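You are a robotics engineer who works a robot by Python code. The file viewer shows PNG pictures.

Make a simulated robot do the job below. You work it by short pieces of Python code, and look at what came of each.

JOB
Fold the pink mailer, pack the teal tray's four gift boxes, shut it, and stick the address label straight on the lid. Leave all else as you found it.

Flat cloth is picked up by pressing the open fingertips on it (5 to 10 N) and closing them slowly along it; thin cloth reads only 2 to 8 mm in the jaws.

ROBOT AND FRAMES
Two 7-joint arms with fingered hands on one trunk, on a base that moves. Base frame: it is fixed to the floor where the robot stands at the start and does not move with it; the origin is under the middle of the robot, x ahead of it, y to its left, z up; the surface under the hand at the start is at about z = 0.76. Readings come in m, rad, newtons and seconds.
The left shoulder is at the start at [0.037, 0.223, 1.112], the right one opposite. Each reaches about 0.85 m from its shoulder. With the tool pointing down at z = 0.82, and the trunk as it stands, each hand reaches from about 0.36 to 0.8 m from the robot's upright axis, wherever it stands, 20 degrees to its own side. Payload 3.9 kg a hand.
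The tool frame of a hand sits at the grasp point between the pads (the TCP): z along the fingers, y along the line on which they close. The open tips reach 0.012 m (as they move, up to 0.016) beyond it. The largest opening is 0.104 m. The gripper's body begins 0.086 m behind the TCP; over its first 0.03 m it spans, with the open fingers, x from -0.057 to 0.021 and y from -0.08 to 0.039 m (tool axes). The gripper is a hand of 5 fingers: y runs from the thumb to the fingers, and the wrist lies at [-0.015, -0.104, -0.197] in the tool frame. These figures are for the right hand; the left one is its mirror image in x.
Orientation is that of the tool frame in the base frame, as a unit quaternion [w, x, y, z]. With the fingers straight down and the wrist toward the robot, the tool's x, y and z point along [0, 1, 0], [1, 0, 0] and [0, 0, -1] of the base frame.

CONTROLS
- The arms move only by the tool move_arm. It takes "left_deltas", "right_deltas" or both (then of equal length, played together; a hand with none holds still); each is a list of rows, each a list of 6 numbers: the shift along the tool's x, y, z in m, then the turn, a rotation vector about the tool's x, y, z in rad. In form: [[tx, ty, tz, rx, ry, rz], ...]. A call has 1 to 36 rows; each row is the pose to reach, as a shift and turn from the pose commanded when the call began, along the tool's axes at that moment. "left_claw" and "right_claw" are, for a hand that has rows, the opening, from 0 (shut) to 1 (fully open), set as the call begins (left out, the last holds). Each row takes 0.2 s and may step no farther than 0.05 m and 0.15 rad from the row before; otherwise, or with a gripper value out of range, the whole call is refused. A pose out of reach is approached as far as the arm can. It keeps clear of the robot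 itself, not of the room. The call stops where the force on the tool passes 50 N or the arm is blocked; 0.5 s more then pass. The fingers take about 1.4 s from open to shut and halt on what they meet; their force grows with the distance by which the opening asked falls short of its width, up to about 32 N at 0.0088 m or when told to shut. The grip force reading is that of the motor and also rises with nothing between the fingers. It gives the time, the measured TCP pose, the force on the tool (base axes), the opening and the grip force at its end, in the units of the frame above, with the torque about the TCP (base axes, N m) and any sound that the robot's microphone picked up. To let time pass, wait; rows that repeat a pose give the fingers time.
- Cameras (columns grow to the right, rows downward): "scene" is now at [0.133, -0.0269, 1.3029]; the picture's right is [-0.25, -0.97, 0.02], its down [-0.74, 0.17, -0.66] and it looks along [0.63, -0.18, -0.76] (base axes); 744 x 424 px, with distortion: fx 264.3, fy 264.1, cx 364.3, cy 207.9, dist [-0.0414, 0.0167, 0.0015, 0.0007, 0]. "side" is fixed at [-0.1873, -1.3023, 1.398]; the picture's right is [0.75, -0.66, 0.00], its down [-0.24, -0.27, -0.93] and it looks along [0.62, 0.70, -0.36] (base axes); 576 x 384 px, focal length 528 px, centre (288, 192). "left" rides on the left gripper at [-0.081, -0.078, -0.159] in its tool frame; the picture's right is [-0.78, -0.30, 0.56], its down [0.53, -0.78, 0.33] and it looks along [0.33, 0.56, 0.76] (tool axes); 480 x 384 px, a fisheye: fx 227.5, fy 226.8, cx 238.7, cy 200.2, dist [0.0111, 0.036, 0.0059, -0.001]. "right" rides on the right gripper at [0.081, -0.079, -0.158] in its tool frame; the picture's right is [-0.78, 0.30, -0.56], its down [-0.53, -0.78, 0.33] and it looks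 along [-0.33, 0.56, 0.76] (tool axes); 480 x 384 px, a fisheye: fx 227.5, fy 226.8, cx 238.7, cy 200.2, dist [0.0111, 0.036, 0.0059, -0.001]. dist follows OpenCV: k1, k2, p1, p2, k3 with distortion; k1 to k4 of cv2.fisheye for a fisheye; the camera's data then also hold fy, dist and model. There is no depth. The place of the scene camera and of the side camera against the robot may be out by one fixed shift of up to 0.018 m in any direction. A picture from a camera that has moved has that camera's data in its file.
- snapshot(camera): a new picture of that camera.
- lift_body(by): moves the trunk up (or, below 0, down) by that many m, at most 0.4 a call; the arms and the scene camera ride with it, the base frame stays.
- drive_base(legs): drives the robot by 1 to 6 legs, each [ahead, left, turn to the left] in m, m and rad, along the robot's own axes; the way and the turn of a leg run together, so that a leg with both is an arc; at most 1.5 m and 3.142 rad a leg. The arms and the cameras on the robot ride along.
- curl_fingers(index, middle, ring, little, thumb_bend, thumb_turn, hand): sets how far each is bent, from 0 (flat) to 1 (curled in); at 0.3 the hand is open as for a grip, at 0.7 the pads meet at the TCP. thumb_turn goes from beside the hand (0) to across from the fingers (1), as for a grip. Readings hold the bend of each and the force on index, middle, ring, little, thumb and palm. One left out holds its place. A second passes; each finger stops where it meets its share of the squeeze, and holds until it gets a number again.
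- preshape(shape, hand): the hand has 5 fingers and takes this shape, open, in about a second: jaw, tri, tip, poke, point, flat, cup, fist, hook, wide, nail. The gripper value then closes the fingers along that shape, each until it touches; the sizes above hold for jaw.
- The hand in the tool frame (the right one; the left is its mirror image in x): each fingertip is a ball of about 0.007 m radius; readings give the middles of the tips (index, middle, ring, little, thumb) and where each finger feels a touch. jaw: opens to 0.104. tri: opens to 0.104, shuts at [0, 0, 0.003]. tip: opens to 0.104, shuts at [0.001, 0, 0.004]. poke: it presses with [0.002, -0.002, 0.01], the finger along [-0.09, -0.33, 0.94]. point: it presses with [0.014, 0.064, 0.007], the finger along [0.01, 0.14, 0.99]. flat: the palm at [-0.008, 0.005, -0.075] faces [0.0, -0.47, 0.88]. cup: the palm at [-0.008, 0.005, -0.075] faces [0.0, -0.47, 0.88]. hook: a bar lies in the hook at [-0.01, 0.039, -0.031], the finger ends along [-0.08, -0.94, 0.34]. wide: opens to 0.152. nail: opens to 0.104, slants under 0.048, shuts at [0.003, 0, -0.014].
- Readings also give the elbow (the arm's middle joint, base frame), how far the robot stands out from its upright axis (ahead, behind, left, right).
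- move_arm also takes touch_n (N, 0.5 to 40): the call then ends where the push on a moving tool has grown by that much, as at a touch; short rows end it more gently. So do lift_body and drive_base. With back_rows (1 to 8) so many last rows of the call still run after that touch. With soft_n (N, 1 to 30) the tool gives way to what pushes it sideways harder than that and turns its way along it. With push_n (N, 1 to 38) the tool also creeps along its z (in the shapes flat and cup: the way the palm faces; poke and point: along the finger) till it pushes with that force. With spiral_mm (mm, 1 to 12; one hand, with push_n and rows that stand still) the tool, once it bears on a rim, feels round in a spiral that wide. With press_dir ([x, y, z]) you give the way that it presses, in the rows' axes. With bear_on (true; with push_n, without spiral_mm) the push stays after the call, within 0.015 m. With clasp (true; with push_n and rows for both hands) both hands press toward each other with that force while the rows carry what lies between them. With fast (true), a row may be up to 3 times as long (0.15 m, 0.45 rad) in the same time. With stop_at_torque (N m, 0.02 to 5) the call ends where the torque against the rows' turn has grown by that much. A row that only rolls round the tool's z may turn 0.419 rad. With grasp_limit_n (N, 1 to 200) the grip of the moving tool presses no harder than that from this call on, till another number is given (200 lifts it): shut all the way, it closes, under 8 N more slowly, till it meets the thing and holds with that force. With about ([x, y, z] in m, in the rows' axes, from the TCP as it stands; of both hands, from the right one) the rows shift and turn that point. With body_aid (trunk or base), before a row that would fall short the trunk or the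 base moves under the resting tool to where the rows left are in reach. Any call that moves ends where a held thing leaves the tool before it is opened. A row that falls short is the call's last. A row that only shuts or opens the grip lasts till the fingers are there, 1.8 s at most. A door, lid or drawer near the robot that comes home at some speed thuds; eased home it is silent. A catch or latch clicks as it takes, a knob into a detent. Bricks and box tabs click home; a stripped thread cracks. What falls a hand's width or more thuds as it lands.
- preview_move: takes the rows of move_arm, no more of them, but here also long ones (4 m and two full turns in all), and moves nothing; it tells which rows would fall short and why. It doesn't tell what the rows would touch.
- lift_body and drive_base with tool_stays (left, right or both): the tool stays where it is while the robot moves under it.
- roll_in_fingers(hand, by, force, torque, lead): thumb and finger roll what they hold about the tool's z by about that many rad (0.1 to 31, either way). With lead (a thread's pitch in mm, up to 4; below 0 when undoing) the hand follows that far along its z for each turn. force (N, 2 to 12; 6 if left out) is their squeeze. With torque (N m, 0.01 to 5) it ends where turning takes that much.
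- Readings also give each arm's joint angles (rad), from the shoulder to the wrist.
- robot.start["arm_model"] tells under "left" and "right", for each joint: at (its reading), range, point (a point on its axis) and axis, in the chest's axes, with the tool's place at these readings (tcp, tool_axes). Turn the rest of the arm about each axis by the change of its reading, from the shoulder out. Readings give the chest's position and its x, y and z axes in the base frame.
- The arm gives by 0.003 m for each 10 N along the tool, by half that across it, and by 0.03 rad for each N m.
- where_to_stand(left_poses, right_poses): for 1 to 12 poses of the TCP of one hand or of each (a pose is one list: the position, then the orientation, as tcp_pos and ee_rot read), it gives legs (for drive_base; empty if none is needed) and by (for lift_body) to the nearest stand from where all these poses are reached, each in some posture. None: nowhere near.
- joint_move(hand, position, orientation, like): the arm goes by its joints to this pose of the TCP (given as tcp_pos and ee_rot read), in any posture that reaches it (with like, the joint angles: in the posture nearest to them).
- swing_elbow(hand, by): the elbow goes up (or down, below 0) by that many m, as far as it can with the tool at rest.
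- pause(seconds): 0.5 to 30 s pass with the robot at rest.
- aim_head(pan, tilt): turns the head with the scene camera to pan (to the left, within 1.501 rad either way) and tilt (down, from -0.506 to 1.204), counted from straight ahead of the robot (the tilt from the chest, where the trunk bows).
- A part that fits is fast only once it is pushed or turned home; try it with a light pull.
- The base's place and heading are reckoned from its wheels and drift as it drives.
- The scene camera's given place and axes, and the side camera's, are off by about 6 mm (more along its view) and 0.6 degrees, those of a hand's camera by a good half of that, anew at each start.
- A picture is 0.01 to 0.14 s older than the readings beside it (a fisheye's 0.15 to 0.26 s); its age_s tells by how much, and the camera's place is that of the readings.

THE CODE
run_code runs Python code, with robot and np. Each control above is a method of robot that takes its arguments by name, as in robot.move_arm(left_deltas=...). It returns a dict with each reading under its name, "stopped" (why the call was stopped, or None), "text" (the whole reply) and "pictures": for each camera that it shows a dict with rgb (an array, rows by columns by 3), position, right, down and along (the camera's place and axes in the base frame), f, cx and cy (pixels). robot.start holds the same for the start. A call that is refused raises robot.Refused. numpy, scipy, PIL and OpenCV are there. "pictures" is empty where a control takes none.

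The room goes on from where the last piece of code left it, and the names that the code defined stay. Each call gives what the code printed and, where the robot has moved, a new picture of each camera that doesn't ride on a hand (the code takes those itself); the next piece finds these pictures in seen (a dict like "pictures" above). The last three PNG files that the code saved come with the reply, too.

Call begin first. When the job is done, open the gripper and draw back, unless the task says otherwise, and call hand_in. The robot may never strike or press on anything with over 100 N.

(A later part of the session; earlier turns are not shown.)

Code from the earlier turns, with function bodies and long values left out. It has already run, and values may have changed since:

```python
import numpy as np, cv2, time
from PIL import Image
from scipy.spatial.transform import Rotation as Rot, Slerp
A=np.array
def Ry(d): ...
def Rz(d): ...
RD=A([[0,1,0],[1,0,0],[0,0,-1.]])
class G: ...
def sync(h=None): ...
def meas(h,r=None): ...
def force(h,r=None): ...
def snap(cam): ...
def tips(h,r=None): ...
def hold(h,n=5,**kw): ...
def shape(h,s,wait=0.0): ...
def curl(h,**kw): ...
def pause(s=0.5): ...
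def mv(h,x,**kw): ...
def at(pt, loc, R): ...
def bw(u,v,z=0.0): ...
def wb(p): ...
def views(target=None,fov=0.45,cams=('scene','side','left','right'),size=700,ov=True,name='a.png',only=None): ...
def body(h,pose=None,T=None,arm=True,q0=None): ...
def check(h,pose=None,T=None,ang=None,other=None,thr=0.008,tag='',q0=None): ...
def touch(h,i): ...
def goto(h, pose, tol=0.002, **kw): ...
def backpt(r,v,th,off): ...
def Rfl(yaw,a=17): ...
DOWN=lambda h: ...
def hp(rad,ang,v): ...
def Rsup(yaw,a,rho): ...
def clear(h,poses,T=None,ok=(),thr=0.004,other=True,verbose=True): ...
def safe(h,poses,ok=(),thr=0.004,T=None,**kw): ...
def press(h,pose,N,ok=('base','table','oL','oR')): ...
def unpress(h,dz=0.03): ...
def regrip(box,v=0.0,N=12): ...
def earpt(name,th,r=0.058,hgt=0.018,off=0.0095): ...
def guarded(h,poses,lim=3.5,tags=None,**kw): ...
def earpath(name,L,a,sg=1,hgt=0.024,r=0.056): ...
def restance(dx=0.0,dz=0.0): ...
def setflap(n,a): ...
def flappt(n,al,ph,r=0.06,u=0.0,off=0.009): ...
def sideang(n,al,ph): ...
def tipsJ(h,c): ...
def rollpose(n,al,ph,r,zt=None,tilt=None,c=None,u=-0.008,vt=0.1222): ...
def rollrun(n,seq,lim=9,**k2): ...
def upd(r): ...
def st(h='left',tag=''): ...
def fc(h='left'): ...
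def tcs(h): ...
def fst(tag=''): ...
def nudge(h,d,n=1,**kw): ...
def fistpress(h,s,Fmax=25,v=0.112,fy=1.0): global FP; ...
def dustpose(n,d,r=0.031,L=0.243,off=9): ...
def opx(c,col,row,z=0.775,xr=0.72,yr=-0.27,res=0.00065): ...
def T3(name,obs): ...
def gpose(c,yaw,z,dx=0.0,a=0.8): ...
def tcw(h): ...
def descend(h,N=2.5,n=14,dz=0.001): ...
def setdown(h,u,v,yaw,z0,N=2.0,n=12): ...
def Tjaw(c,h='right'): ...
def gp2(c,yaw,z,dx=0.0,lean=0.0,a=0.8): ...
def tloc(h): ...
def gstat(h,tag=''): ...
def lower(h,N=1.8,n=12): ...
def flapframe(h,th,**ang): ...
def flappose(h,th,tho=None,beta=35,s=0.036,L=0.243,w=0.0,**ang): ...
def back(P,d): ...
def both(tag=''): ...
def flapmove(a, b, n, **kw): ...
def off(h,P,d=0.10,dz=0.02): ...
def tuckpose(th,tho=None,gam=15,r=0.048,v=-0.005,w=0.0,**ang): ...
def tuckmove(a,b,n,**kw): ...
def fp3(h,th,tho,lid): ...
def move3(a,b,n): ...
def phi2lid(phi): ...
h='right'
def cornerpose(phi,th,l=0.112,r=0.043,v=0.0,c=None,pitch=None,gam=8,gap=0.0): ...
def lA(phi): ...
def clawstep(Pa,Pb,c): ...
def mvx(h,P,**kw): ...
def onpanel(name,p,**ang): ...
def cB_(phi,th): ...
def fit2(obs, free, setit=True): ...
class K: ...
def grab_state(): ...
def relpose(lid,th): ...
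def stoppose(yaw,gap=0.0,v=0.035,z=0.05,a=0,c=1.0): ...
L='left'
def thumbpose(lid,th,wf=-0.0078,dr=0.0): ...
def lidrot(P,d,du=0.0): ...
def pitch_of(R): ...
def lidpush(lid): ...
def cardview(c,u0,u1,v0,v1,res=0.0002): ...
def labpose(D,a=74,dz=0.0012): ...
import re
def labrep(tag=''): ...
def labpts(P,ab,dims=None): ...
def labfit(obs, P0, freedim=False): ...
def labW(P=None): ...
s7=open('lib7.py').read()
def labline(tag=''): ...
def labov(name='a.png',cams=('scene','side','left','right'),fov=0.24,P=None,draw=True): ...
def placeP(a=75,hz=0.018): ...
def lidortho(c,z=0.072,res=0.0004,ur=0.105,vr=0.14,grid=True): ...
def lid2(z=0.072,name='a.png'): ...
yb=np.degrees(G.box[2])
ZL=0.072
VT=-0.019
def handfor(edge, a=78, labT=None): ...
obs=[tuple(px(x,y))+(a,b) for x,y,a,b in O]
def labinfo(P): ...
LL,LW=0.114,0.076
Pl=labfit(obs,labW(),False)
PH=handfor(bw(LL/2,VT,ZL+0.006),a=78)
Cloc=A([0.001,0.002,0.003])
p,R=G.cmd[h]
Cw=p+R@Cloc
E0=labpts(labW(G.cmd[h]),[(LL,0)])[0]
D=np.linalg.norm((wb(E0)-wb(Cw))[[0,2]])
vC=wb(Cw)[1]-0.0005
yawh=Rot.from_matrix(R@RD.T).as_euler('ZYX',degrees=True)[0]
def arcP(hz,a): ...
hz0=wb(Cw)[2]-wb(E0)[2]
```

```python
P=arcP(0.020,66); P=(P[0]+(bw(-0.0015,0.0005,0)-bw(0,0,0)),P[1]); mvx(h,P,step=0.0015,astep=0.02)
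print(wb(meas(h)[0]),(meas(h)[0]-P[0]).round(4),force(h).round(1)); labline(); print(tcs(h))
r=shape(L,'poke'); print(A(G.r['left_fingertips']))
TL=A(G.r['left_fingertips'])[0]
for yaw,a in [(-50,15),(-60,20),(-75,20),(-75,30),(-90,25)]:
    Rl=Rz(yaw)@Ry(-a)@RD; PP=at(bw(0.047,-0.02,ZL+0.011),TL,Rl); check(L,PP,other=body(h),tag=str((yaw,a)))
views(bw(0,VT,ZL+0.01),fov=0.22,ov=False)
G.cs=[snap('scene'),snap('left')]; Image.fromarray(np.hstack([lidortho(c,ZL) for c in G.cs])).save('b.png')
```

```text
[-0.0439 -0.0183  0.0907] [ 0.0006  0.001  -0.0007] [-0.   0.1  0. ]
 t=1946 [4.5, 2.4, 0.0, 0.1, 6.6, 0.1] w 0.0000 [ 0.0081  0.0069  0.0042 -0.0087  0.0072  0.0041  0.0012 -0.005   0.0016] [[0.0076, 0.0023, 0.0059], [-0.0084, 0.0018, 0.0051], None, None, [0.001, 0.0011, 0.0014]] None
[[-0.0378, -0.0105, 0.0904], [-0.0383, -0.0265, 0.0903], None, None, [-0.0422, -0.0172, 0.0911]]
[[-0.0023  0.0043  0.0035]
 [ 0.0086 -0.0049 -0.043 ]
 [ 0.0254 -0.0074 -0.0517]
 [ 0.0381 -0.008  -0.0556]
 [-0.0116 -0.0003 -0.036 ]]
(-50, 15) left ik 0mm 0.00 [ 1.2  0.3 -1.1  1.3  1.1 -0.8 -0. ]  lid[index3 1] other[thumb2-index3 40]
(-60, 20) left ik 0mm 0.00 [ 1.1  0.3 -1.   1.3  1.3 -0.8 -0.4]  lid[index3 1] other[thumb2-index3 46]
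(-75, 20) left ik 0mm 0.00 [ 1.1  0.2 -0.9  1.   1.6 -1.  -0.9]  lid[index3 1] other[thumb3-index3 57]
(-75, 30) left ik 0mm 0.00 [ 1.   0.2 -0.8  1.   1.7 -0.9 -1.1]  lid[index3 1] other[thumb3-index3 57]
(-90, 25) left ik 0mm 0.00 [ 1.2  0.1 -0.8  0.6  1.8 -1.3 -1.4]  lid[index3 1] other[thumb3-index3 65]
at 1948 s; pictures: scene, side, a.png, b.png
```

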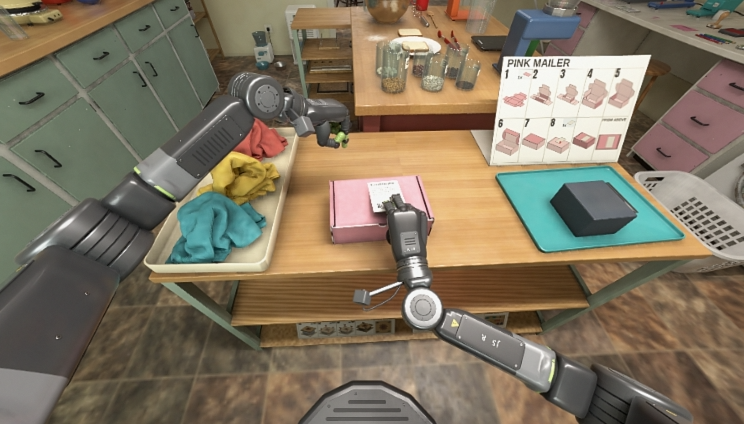

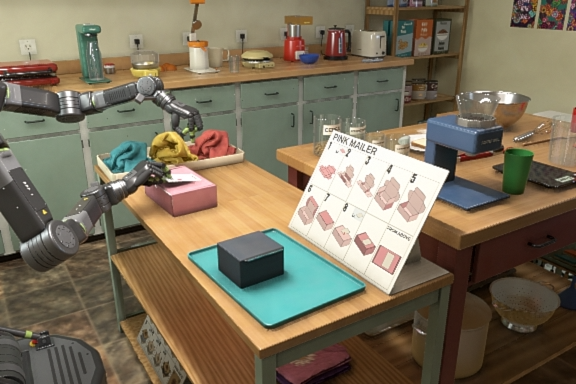

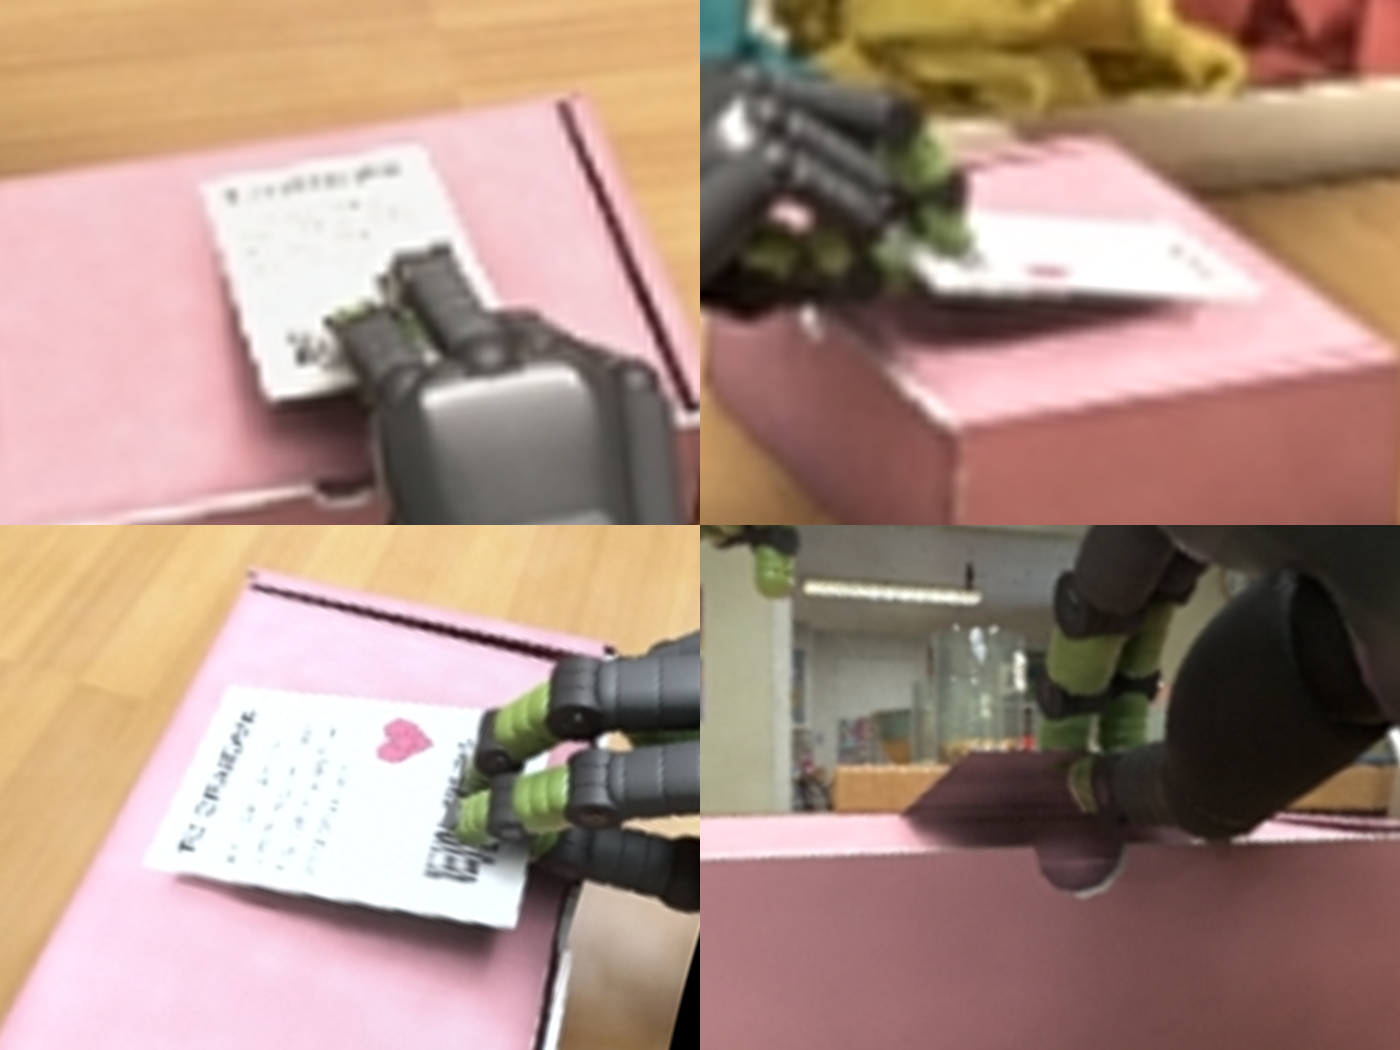

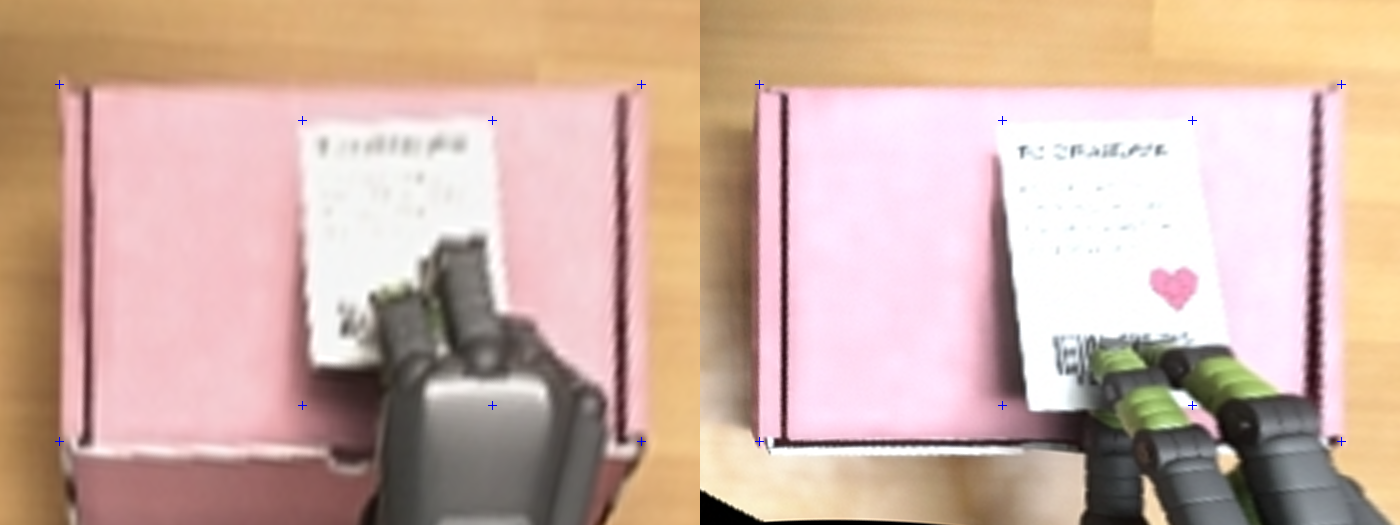

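```python
Rl=Rz(-60)@Ry(-20)@RD
TL=A(G.r['left_fingertips'])[0]
P1=at(bw(0.046,-0.019,ZL+0.05),TL,Rl); P2=at(bw(0.046,-0.019,ZL+0.016),TL,Rl)
sync(L); safe(L,[P1],thr=0.008); goto(L,P2,step=0.008)
print(wb(tips(L)[0]),wb(meas(h)[0])); both()
for k in range(14):
    nudge(L,[0,0,-0.0008],1); f=G.r['left_finger forces'][0]
    print(k,wb(tips(L)[0]),f,G.r['right_finger forces'],tcs(L)[:1])
    if f>=0.8: break
pause(0.5); both(); print(wb(meas(h)[0]))
views(bw(0,VT,ZL+0.01),fov=0.24,ov=False)
```

```text
[ 0.046  -0.0152  0.0892] [-0.0439 -0.0184  0.0909]
 l ff=[0.0, 0.1, 0.1, 0.0, 0.0, 0.0] F=[ 0.1 -0.1 -0.5] w=0.0000 | r ff=[4.5, 2.4, 0.0, 0.0, 6.6, 0.1] F=[-0.7  0.   0.8] w=0.0000
0 [ 0.0458 -0.0156  0.0862] 0.0 [4.5, 2.4, 0.1, 0.1, 6.6, 0.0] []
1 [ 0.0458 -0.0157  0.0861] 0.0 [4.5, 2.4, 0.0, 0.0, 6.6, 0.1] []
2 [ 0.0469 -0.015   0.087 ] 0.1 [4.4, 2.3, 0.0, 0.0, 6.6, 0.1] []
3 [ 0.0468 -0.0151  0.0871] 0.0 [4.5, 2.4, 0.0, 0.1, 6.6, 0.0] []
4 [ 0.0466 -0.0159  0.0833] 0.0 [4.5, 2.5, 0.1, 0.1, 6.7, 0.0] []
5 [ 0.0458 -0.0166  0.0845] 0.4 [4.5, 2.5, 0.0, 0.1, 6.8, 0.0] [[0.0451, -0.0165, 0.0774]]
6 [ 0.046  -0.014   0.0836] 1.4 [4.4, 2.5, 0.0, 0.1, 6.7, 0.0] [[0.0446, -0.0171, 0.0777]]
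 l ff=[2.1, 0.1, 0.0, 0.1, 0.0, 0.0] F=[ 0.2 -0.9  2.7] w=0.0000 | r ff=[4.4, 2.5, 0.1, 0.0, 6.7, 0.1] F=[-0.3  0.3  0.4] w=0.0000
[-0.0441 -0.0184  0.0908]
at 1955 s; pictures: scene, side, a.png
```

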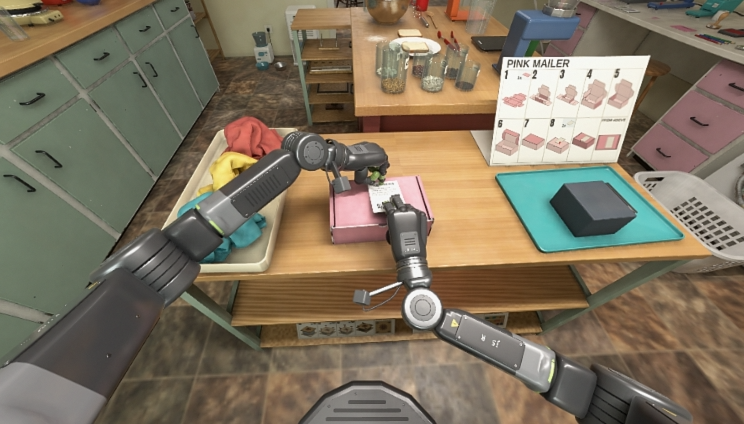

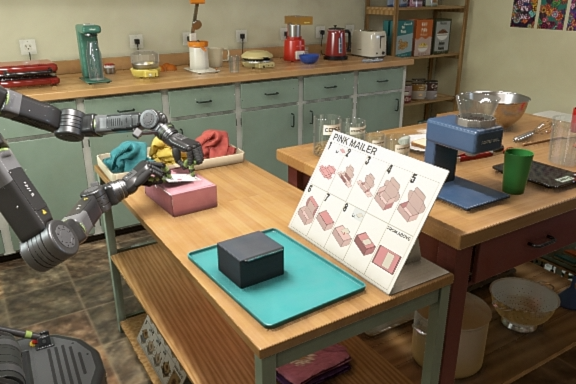

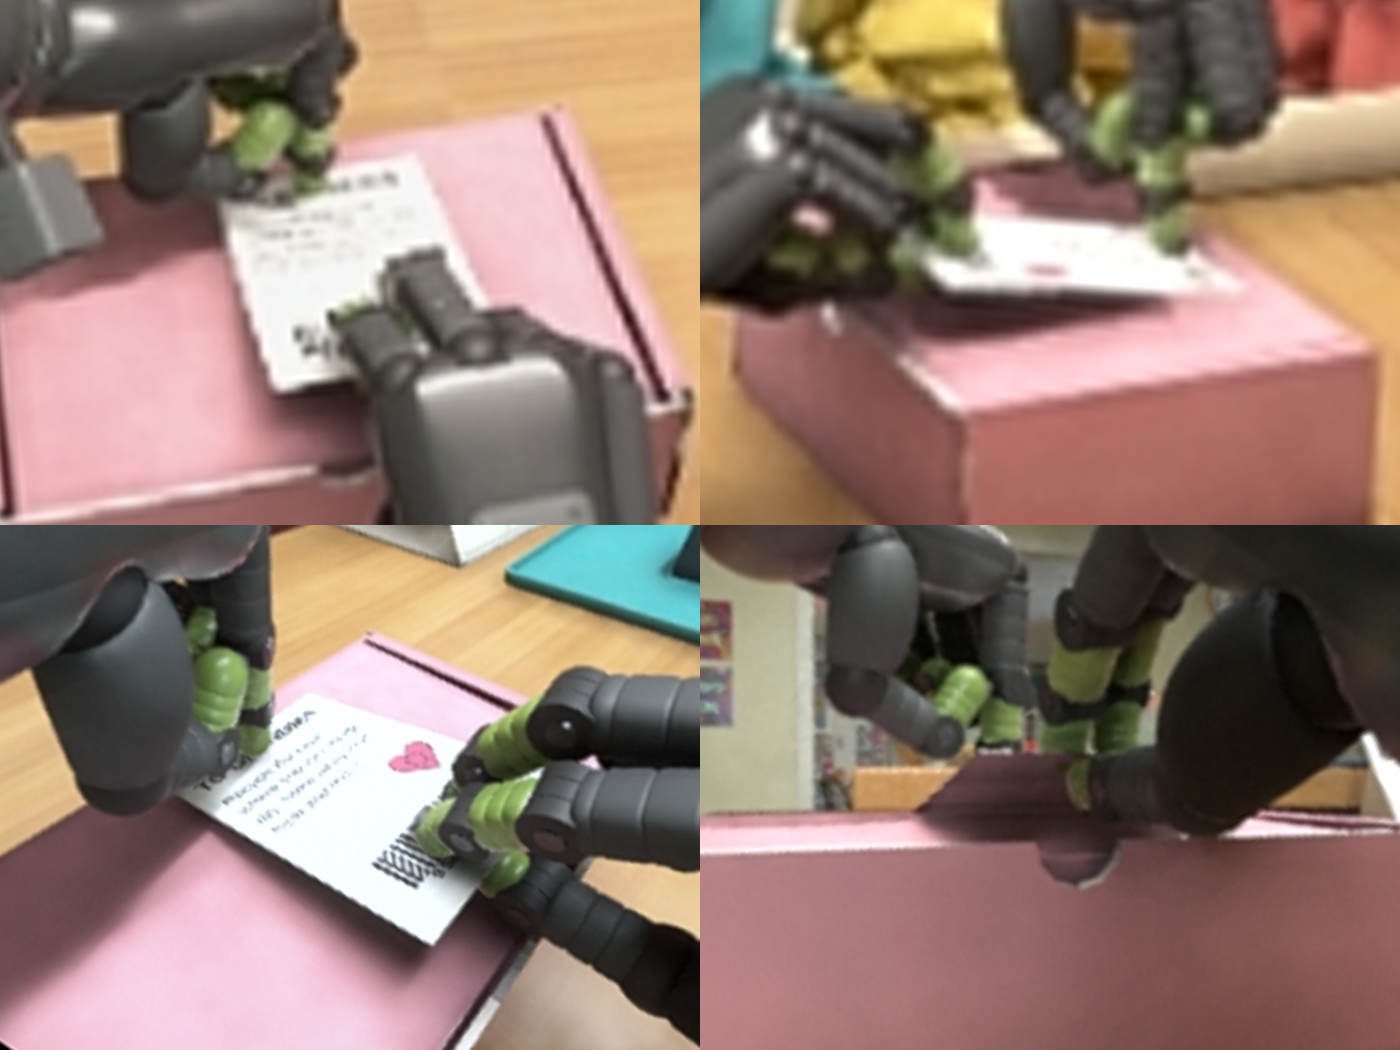

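```python
print(G.r['right_bend'])
b=G.r['right_bend']
bi=b['index'] if isinstance(b,dict) else b[0]; bm=b['middle'] if isinstance(b,dict) else b[1]
r=curl(h,index=bi-0.15,middle=bm-0.15); both(); print(G.r['right_bend'],A(G.r['right_fingertips']),[wb(t).round(4) for t in tips(h)],r['stopped'])
views(bw(0,VT,ZL+0.01),fov=0.24,ov=False)
```

```text
[0.69, 0.7, 1.0, 1.0, 0.71, 1.0]
 l ff=[2.3, 0.0, 0.0, 0.0, 0.1, 0.0] F=[ 1.3 -0.2  2.2] w=0.0000 | r ff=[0.1, 0.0, 0.0, 0.0, 0.3, 0.0] F=[ 0.  -0.1  0.1] w=0.0064
[0.63, 0.62, 1.0, 1.0, 0.72, 1.0] [[ 0.0087  0.0154  0.0036]
 [-0.0075  0.0168  0.0034]
 [-0.0252 -0.0038 -0.0661]
 [-0.0357 -0.0051 -0.0712]
 [ 0.0012 -0.005   0.0016]] [array([-0.0347, -0.0096,  0.1033]), array([-0.0338, -0.0257,  0.1046]), array([-0.1051, -0.0457,  0.114 ]), array([-0.11  , -0.0563,  0.1149]), array([-0.0446, -0.0173,  0.0855])] None
at 1957 s; pictures: scene, side, a.png
```

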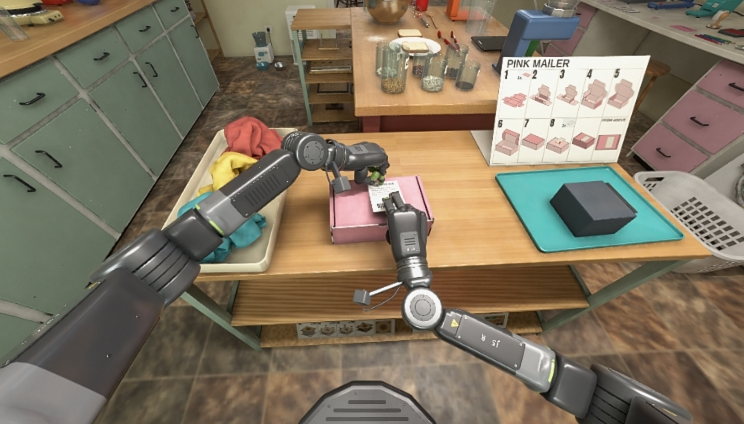

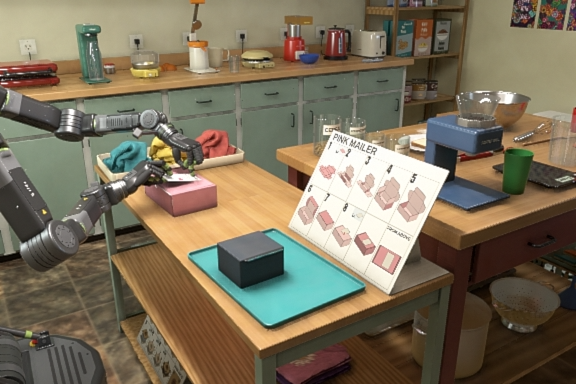

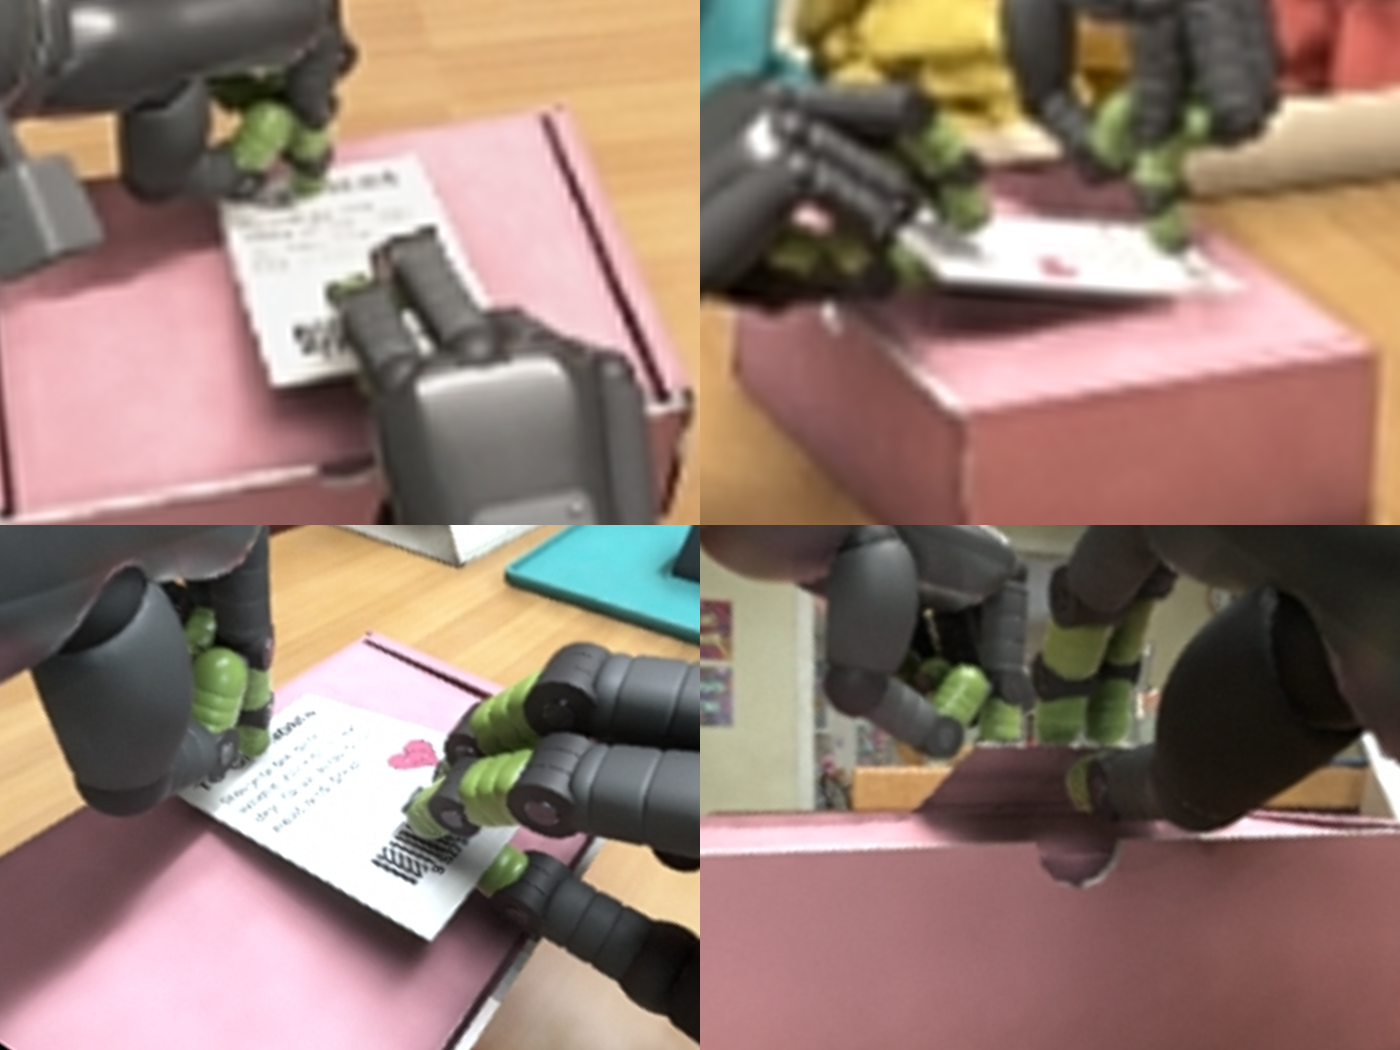

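```python
eu=bw(1,0,0)-bw(0,0,0)
for k,(du,dz) in enumerate([(-0.005,-0.001),(-0.005,-0.001),(-0.004,0),(-0.004,0),(-0.004,0),(-0.005,0),(-0.006,0)]):
    r=nudge(h,eu*du+A([0,0,dz]),3)
    print(k,wb(tips(h)[4]),G.r['right_finger forces'][4],G.r['left_finger forces'][0],tcs(h)[4:] ,tcs(L)[:1],[r[x] for x in r if 'sound' in x])
    if G.r['right_finger forces'][4]>1.5: break
views(bw(0,VT,ZL+0.01),fov=0.24,ov=False)
G.cs=[snap('scene'),snap('left')]; Image.fromarray(np.hstack([lidortho(c,ZL) for c in G.cs])).save('b.png')
```

```text
0 [-0.0496 -0.0159  0.0857] 0.3 3.0 [[-0.0473, -0.0156, 0.0917]] [[0.0472, -0.0192, 0.0772]] []
1 [-0.0549 -0.0172  0.0855] 0.1 2.2 [] [[0.0463, -0.0186, 0.0765]] []
2 [-0.0581 -0.0174  0.0842] 0.5 3.7 [[-0.0552, -0.0169, 0.0906]] [[0.0418, -0.015, 0.0755]] []
3 [-0.063  -0.0161  0.0829] 0.0 1.2 [] [[0.0438, -0.0125, 0.0757]] []
4 [-0.0674 -0.017   0.0845] 0.0 0.0 [] [] []
5 [-0.0713 -0.0177  0.085 ] 0.1 0.1 [] [] []
6 [-0.0785 -0.0176  0.0868] 0.1 0.1 [] [] []
at 1964 s; pictures: scene, side, a.png, b.png
```

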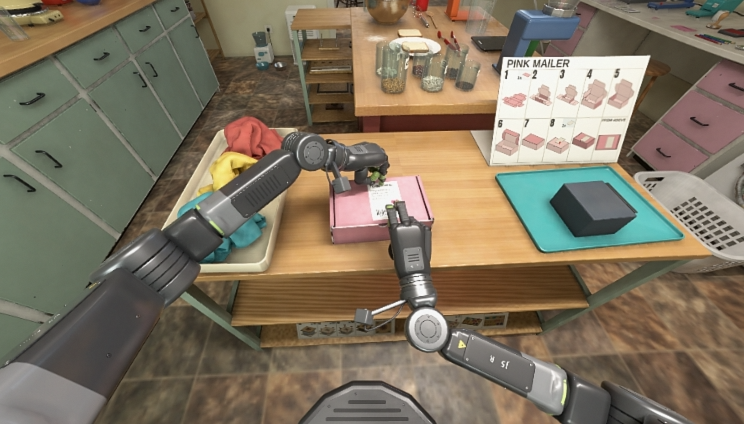

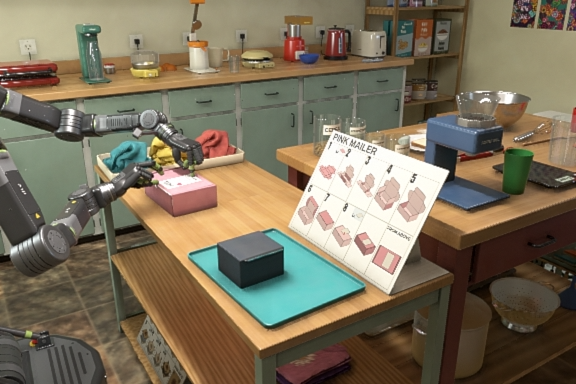

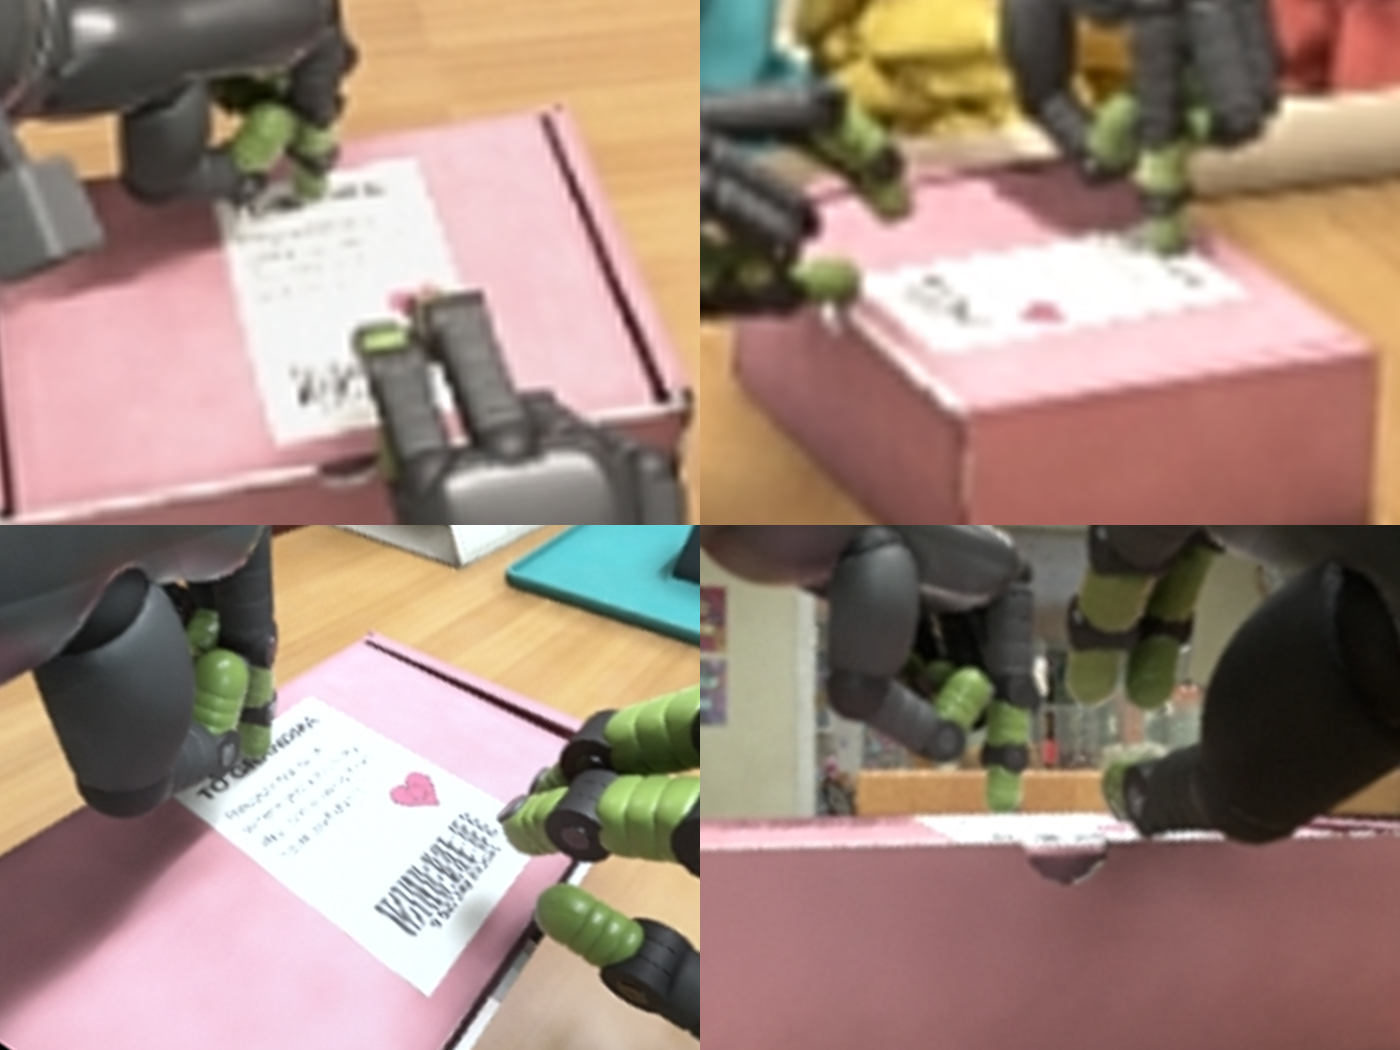

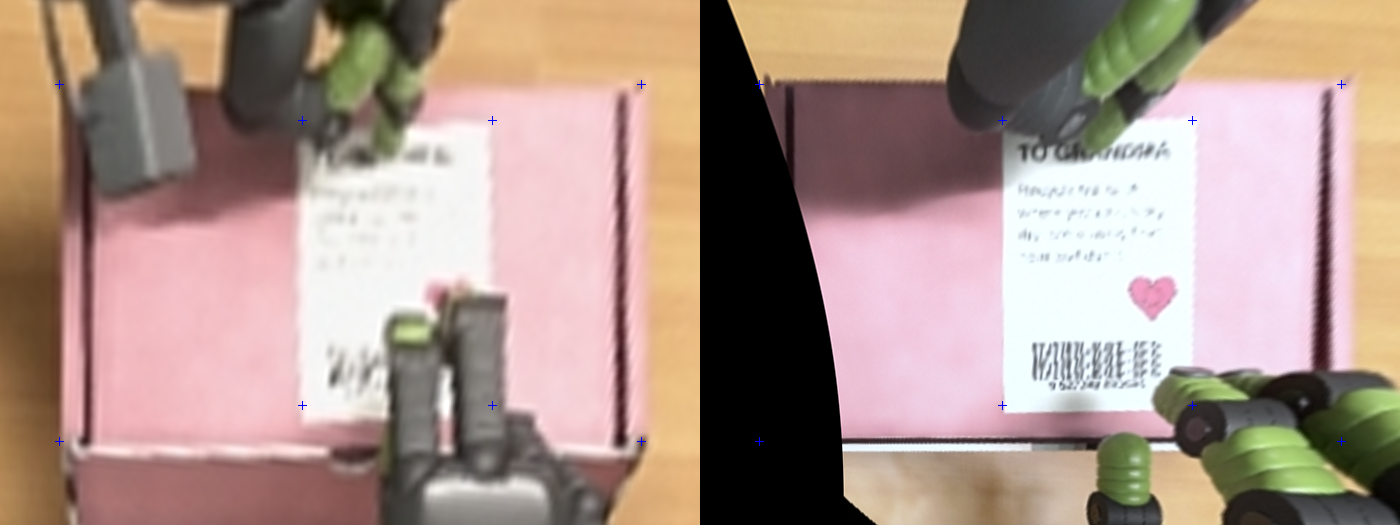

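```python
p,R=G.cmd[h]
mvx(h,[(p-eu*0.015+A([0,0,0.01]),R),(p-eu*0.02+A([0,0,0.06]),R)],step=0.01)
PR=(A([0.45,-0.13,0.94]),Rz(20)@Ry(-55)@RD); check(h,PR,other=body(L)); mvx(h,PR,step=0.02,astep=0.08)
sync(L); nudge(L,[0,0,0.02],3)
PLo=(A([0.62,0.10,0.93]),Rz(-50)@Ry(-15)@RD); safe(L,PLo,thr=0.008)
both(); G.cs=[snap('scene'),snap('left')]; print(G.cs[1]['position']); Image.fromarray(np.hstack([lidortho(c,ZL+0.001) for c in G.cs])).save('b.png')
```

```text
right ik 0mm 0.00 [ 0.4  1.2 -0.7  2.2 -0.8 -0.5  1.8]  other[index3-index1 185]
 l ff=[0.1, 0.0, 0.0, 0.0, 0.1, 0.1] F=[-0.6  0.9 -0.4] w=0.0000 | r ff=[0.0, 0.0, 0.1, 0.1, 0.0, 0.0] F=[-0.5 -0.4  0.1] w=0.0178
[0.4798 0.1396 1.0642]
at 1972 s; pictures: scene, side, b.png
```

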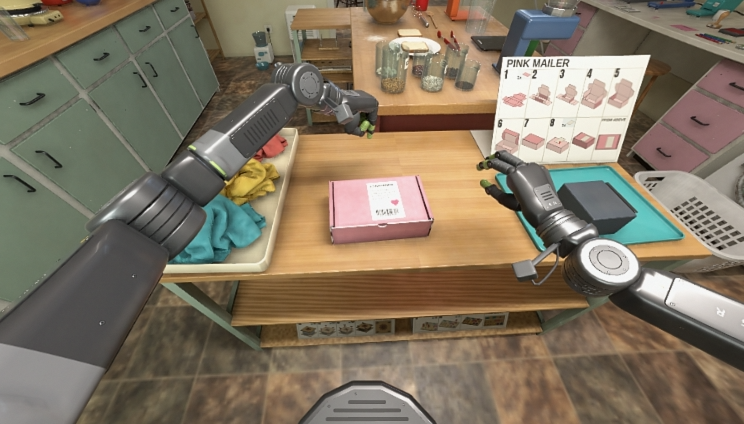

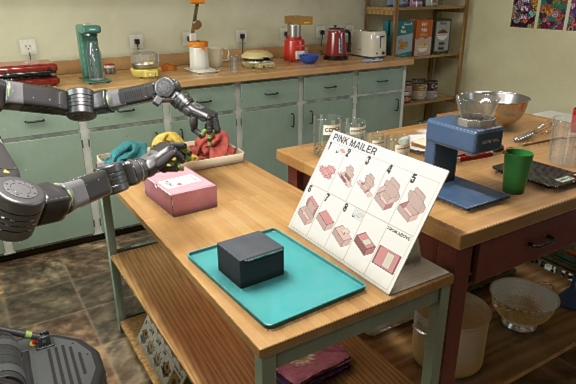

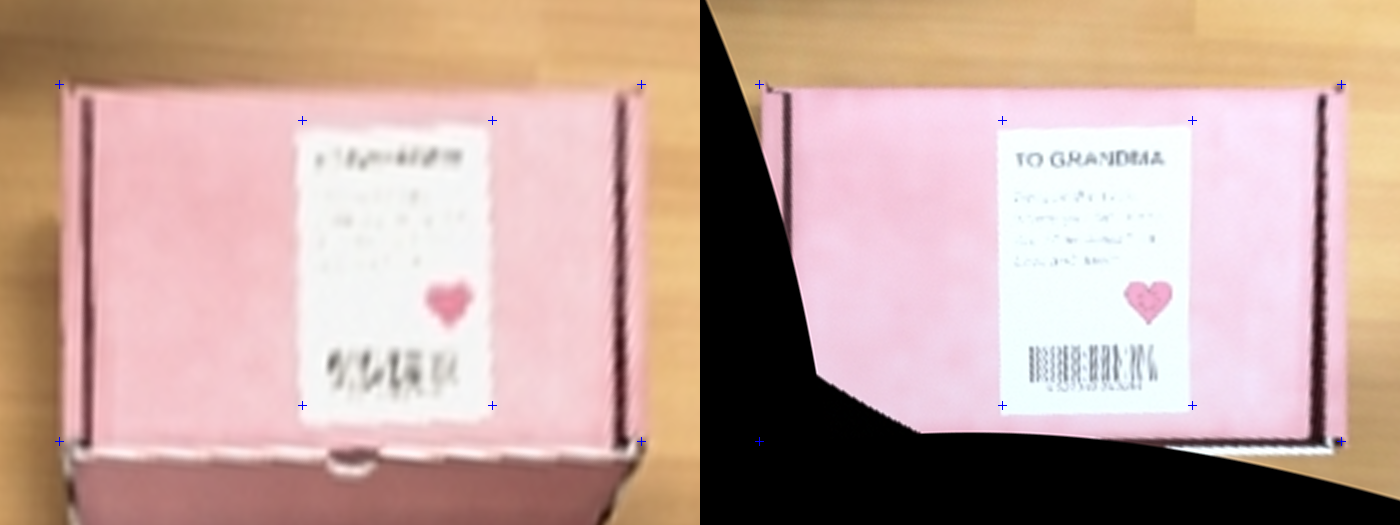

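```python
Rl=Rz(-50)@Ry(-20)@RD
def dab(u,v,N,n=10):
    TL=A([-0.0023,0.0043,0.0035])
    goto(L,at(bw(u,v,ZL+0.024),TL,Rl),step=0.015); sync(L)
    mvx(L,at(bw(u,v,ZL+0.0125),TL,Rl),step=0.005)
    r=hold(L,n,push_n=N,press_dir=DOWN(L)); sync(L)
    print('%.3f %.3f'%(u,v),'tip',wb(tips(L)[0]),'ff',G.r['left_finger forces'],force(L).round(1),tcs(L)[:1],r['stopped'],[r[x] for x in r if 'sound' in x])
    r=pause(1.0); print('    after',G.r['left_finger forces'][0],[r[x] for x in r if 'sound' in x])
    sync(L); mvx(L,(G.cmd[L][0]+A([0,0,0.018]),Rl),step=0.006)
uc,vc=-0.003,-0.018
safe(L,at(bw(uc,vc,ZL+0.05),A([-0.0023,0.0043,0.0035]),Rl),thr=0.008)
dab(uc,vc,7)
print(G.r['text'][-300:])
G.cs=[snap('scene'),snap('left')]; Image.fromarray(np.hstack([lidortho(c,ZL+0.001) for c in G.cs])).save('b.png')
```

```text
-0.003 -0.018 tip [-0.0039 -0.0142  0.0762] ff [6.7, 0.1, 0.0, 0.0, 0.0, 0.1] [-0.9  1.4  6.9] [[-0.0043, -0.0206, 0.0718]] None []
    after 6.4 []
-2.094]
trunk travel left (down, up): [-0.242, 0.149]
robot x, y, heading: [0.0505, 0.2556, -0.206]
stands out: [0.605, 0.397, 0.42, 0.604]
chest position: [0.0437, 0.2561, 1.1265]
chest axes: [[0.9757, -0.2031, -0.0819], [0.2039, 0.979, 0.0011], [0.08, -0.0178, 0.9966]]
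head pan, tilt: [0.0, 0.801]
at 1981 s; pictures: scene, side, b.png
```

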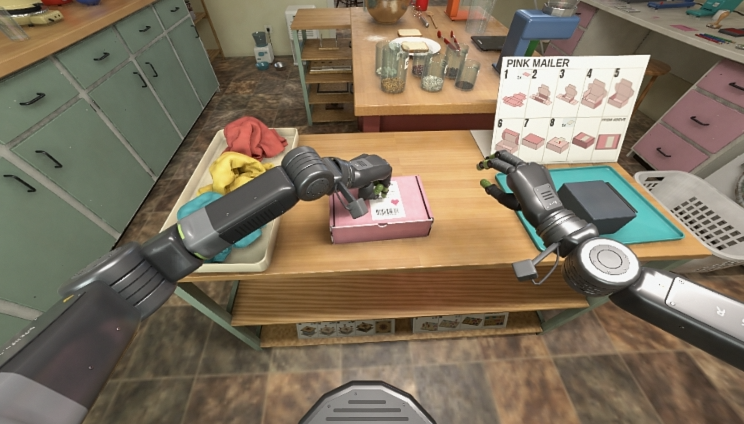

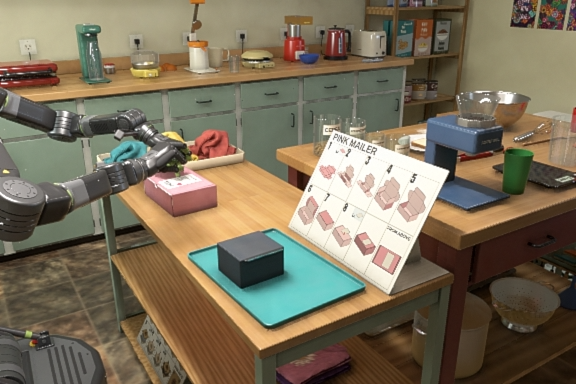

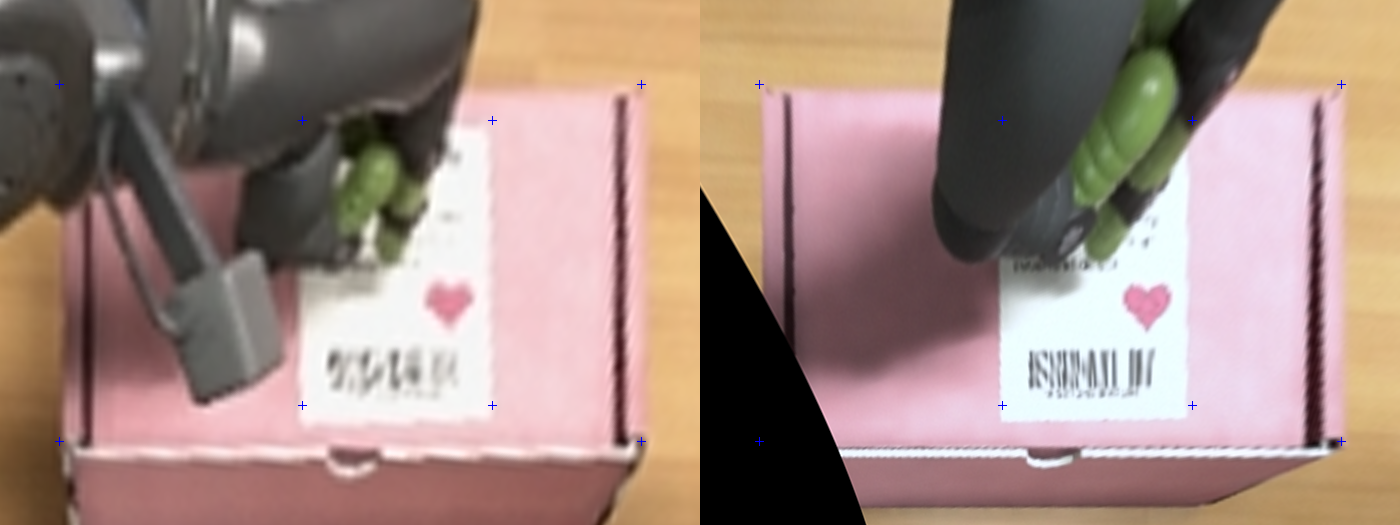

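```python
for du,dv in [(0.044,0),(0.044,0.027),(0.044,-0.027),(0.0,-0.027),(0.0,0.027),(-0.044,0.027),(-0.044,0),(-0.044,-0.027)]:
    dab(uc+du,vc+dv,7,n=9)
safe(L,PLo,thr=0.008)
G.cs=[snap('scene'),snap('left')]; Image.fromarray(np.hstack([lidortho(c,ZL+0.001) for c in G.cs])).save('b.png')
```

```text
0.041 -0.018 tip [ 0.0373 -0.0143  0.0798] ff [7.0, 0.0, 0.0, 0.0, 0.0, 0.1] [-0.1  0.7  6.6] [[0.0374, -0.0209, 0.0729]] None []
    after 6.4 []
0.041 0.009 tip [0.0379 0.0128 0.0799] ff [5.3, 0.1, 0.0, 0.0, 0.0, 0.1] [1.8 0.2 5.7] [[0.0405, 0.0068, 0.0747]] None []
    after 5.2 []
0.041 -0.045 tip [ 0.0397 -0.0417  0.0796] ff [7.4, 0.0, 0.0, 0.1, 0.1, 0.1] [-2.7  2.4  7.4] [[0.0408, -0.0489, 0.0737]] None []
    after 6.8 []
-0.003 -0.045 tip [-0.0049 -0.0445  0.0787] ff [7.2, 0.0, 0.0, 0.1, 0.0, 0.0] [-1.5  1.2  6.8] [[-0.0039, -0.0507, 0.0715]] None []
    after 7.0 []
-0.003 0.009 tip [-0.0045  0.0122  0.0771] ff [7.8, 0.0, 0.0, 0.1, 0.0, 0.0] [-0.9  1.7  7.8] [[-0.0025, 0.0057, 0.0709]] None []
    after 6.4 []
-0.047 0.009 tip [-0.0478  0.0125  0.0759] ff [6.9, 0.0, 0.0, 0.0, 0.0, 0.0] [1.2 2.  6.4] [[-0.0467, 0.0073, 0.0712]] None []
    after 7.9 []
!! left off by 0.0066 m 0.013 rad
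-0.047 -0.018 tip [-0.0487 -0.0147  0.0766] ff [6.3, 0.0, 0.1, 0.0, 0.0, 0.0] [0.8 1.4 5.6] [[-0.0472, -0.0202, 0.0694]] None []
    after 6.3 []
-0.047 -0.045 tip [-0.0484 -0.0432  0.0764] ff [7.0, 0.0, 0.1, 0.1, 0.0, 0.1] [0.2 1.6 6.8] [[-0.0482, -0.0504, 0.0702]] None []
    after 7.0 []
!! left off by 0.0068 m 0.014 rad
at 2037 s; pictures: scene, side, b.png
```

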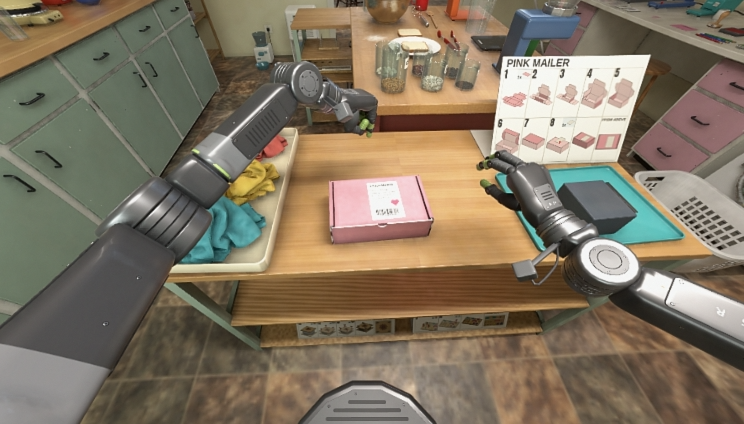

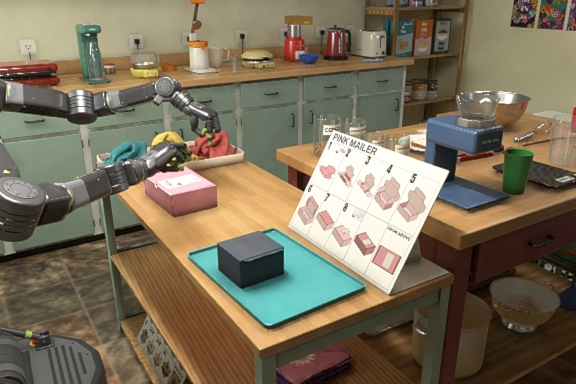

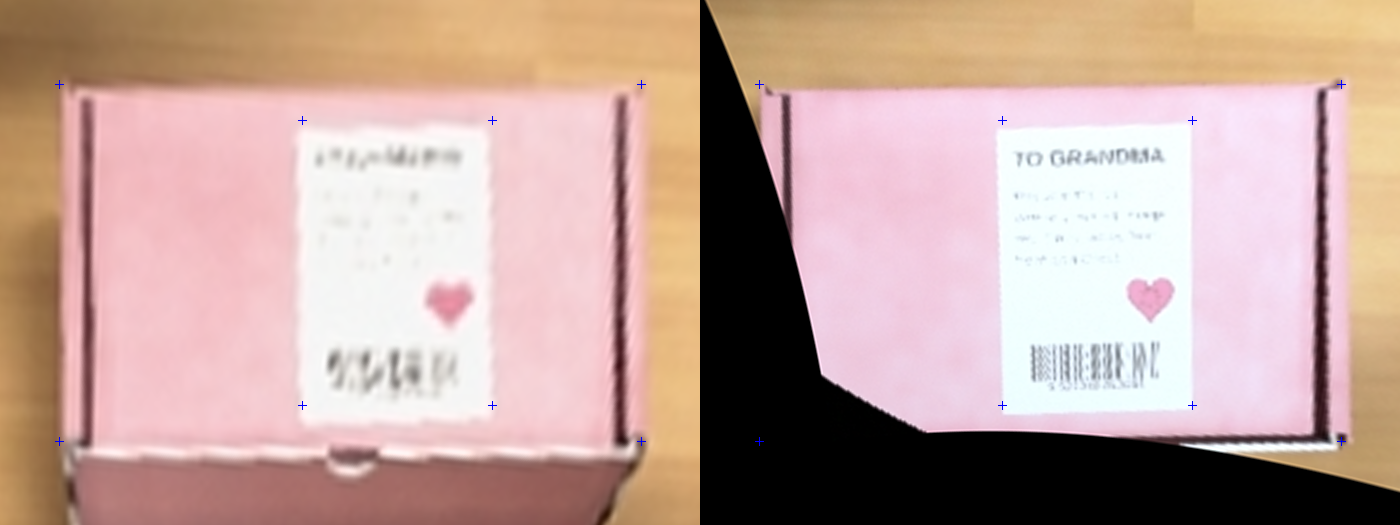

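```python
TL=A([-0.0023,0.0043,0.0035]); ev=bw(0,1,0)-bw(0,0,0)
safe(L,at(bw(0.0,vc,ZL+0.05),TL,Rl),thr=0.008)
goto(L,at(bw(0.0,vc,ZL+0.014),TL,Rl),step=0.01); sync(L)
r=hold(L,10,push_n=2,press_dir=DOWN(L)); sync(L); both(); print(wb(tips(L)[0]),tcs(L)[:1])
for k in range(5):
    nudge(L,eu*0.0018-ev*0.001,2); print(k,wb(tips(L)[0]),G.r['left_finger forces'][0],force(L).round(1),tcs(L)[:1])
sync(L); mvx(L,(G.cmd[L][0]+A([0,0,0.025]),Rl),step=0.006)
safe(L,PLo,thr=0.008)
G.cs=[snap('scene'),snap('left')]; Image.fromarray(np.hstack([lidortho(c,ZL+0.001) for c in G.cs])).save('b.png')
```

```text
l ff=[1.4, 0.0, 0.0, 0.0, 0.0, 0.0] F=[0.8 0.8 2.3] w=0.0000 | r ff=[0.1, 0.0, 0.0, 0.1, 0.1, 0.0] F=[-0.4  0.3  0.3] w=0.0178
[-0.0023 -0.0138  0.0783] [[-0.0012, -0.0168, 0.0718]]
0 [-0.002  -0.0148  0.0775] 2.6 [-1.2 -0.7  1.5] [[-0.0008, -0.0195, 0.072]]
1 [ 0.0003 -0.0168  0.0784] 4.3 [-1.4  1.   4.2] [[0.0019, -0.0231, 0.0719]]
2 [ 0.0017 -0.0178  0.0783] 4.1 [-1.3 -0.3  4.9] [[0.0035, -0.0245, 0.072]]
3 [ 0.0038 -0.017   0.079 ] 3.7 [-1.6 -0.2  3.2] [[0.0051, -0.0221, 0.0737]]
4 [ 0.0066 -0.0194  0.0787] 3.5 [-2.   0.9  3.5] [[0.0075, -0.0245, 0.0718]]
at 2050 s; pictures: scene, side, b.png
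```

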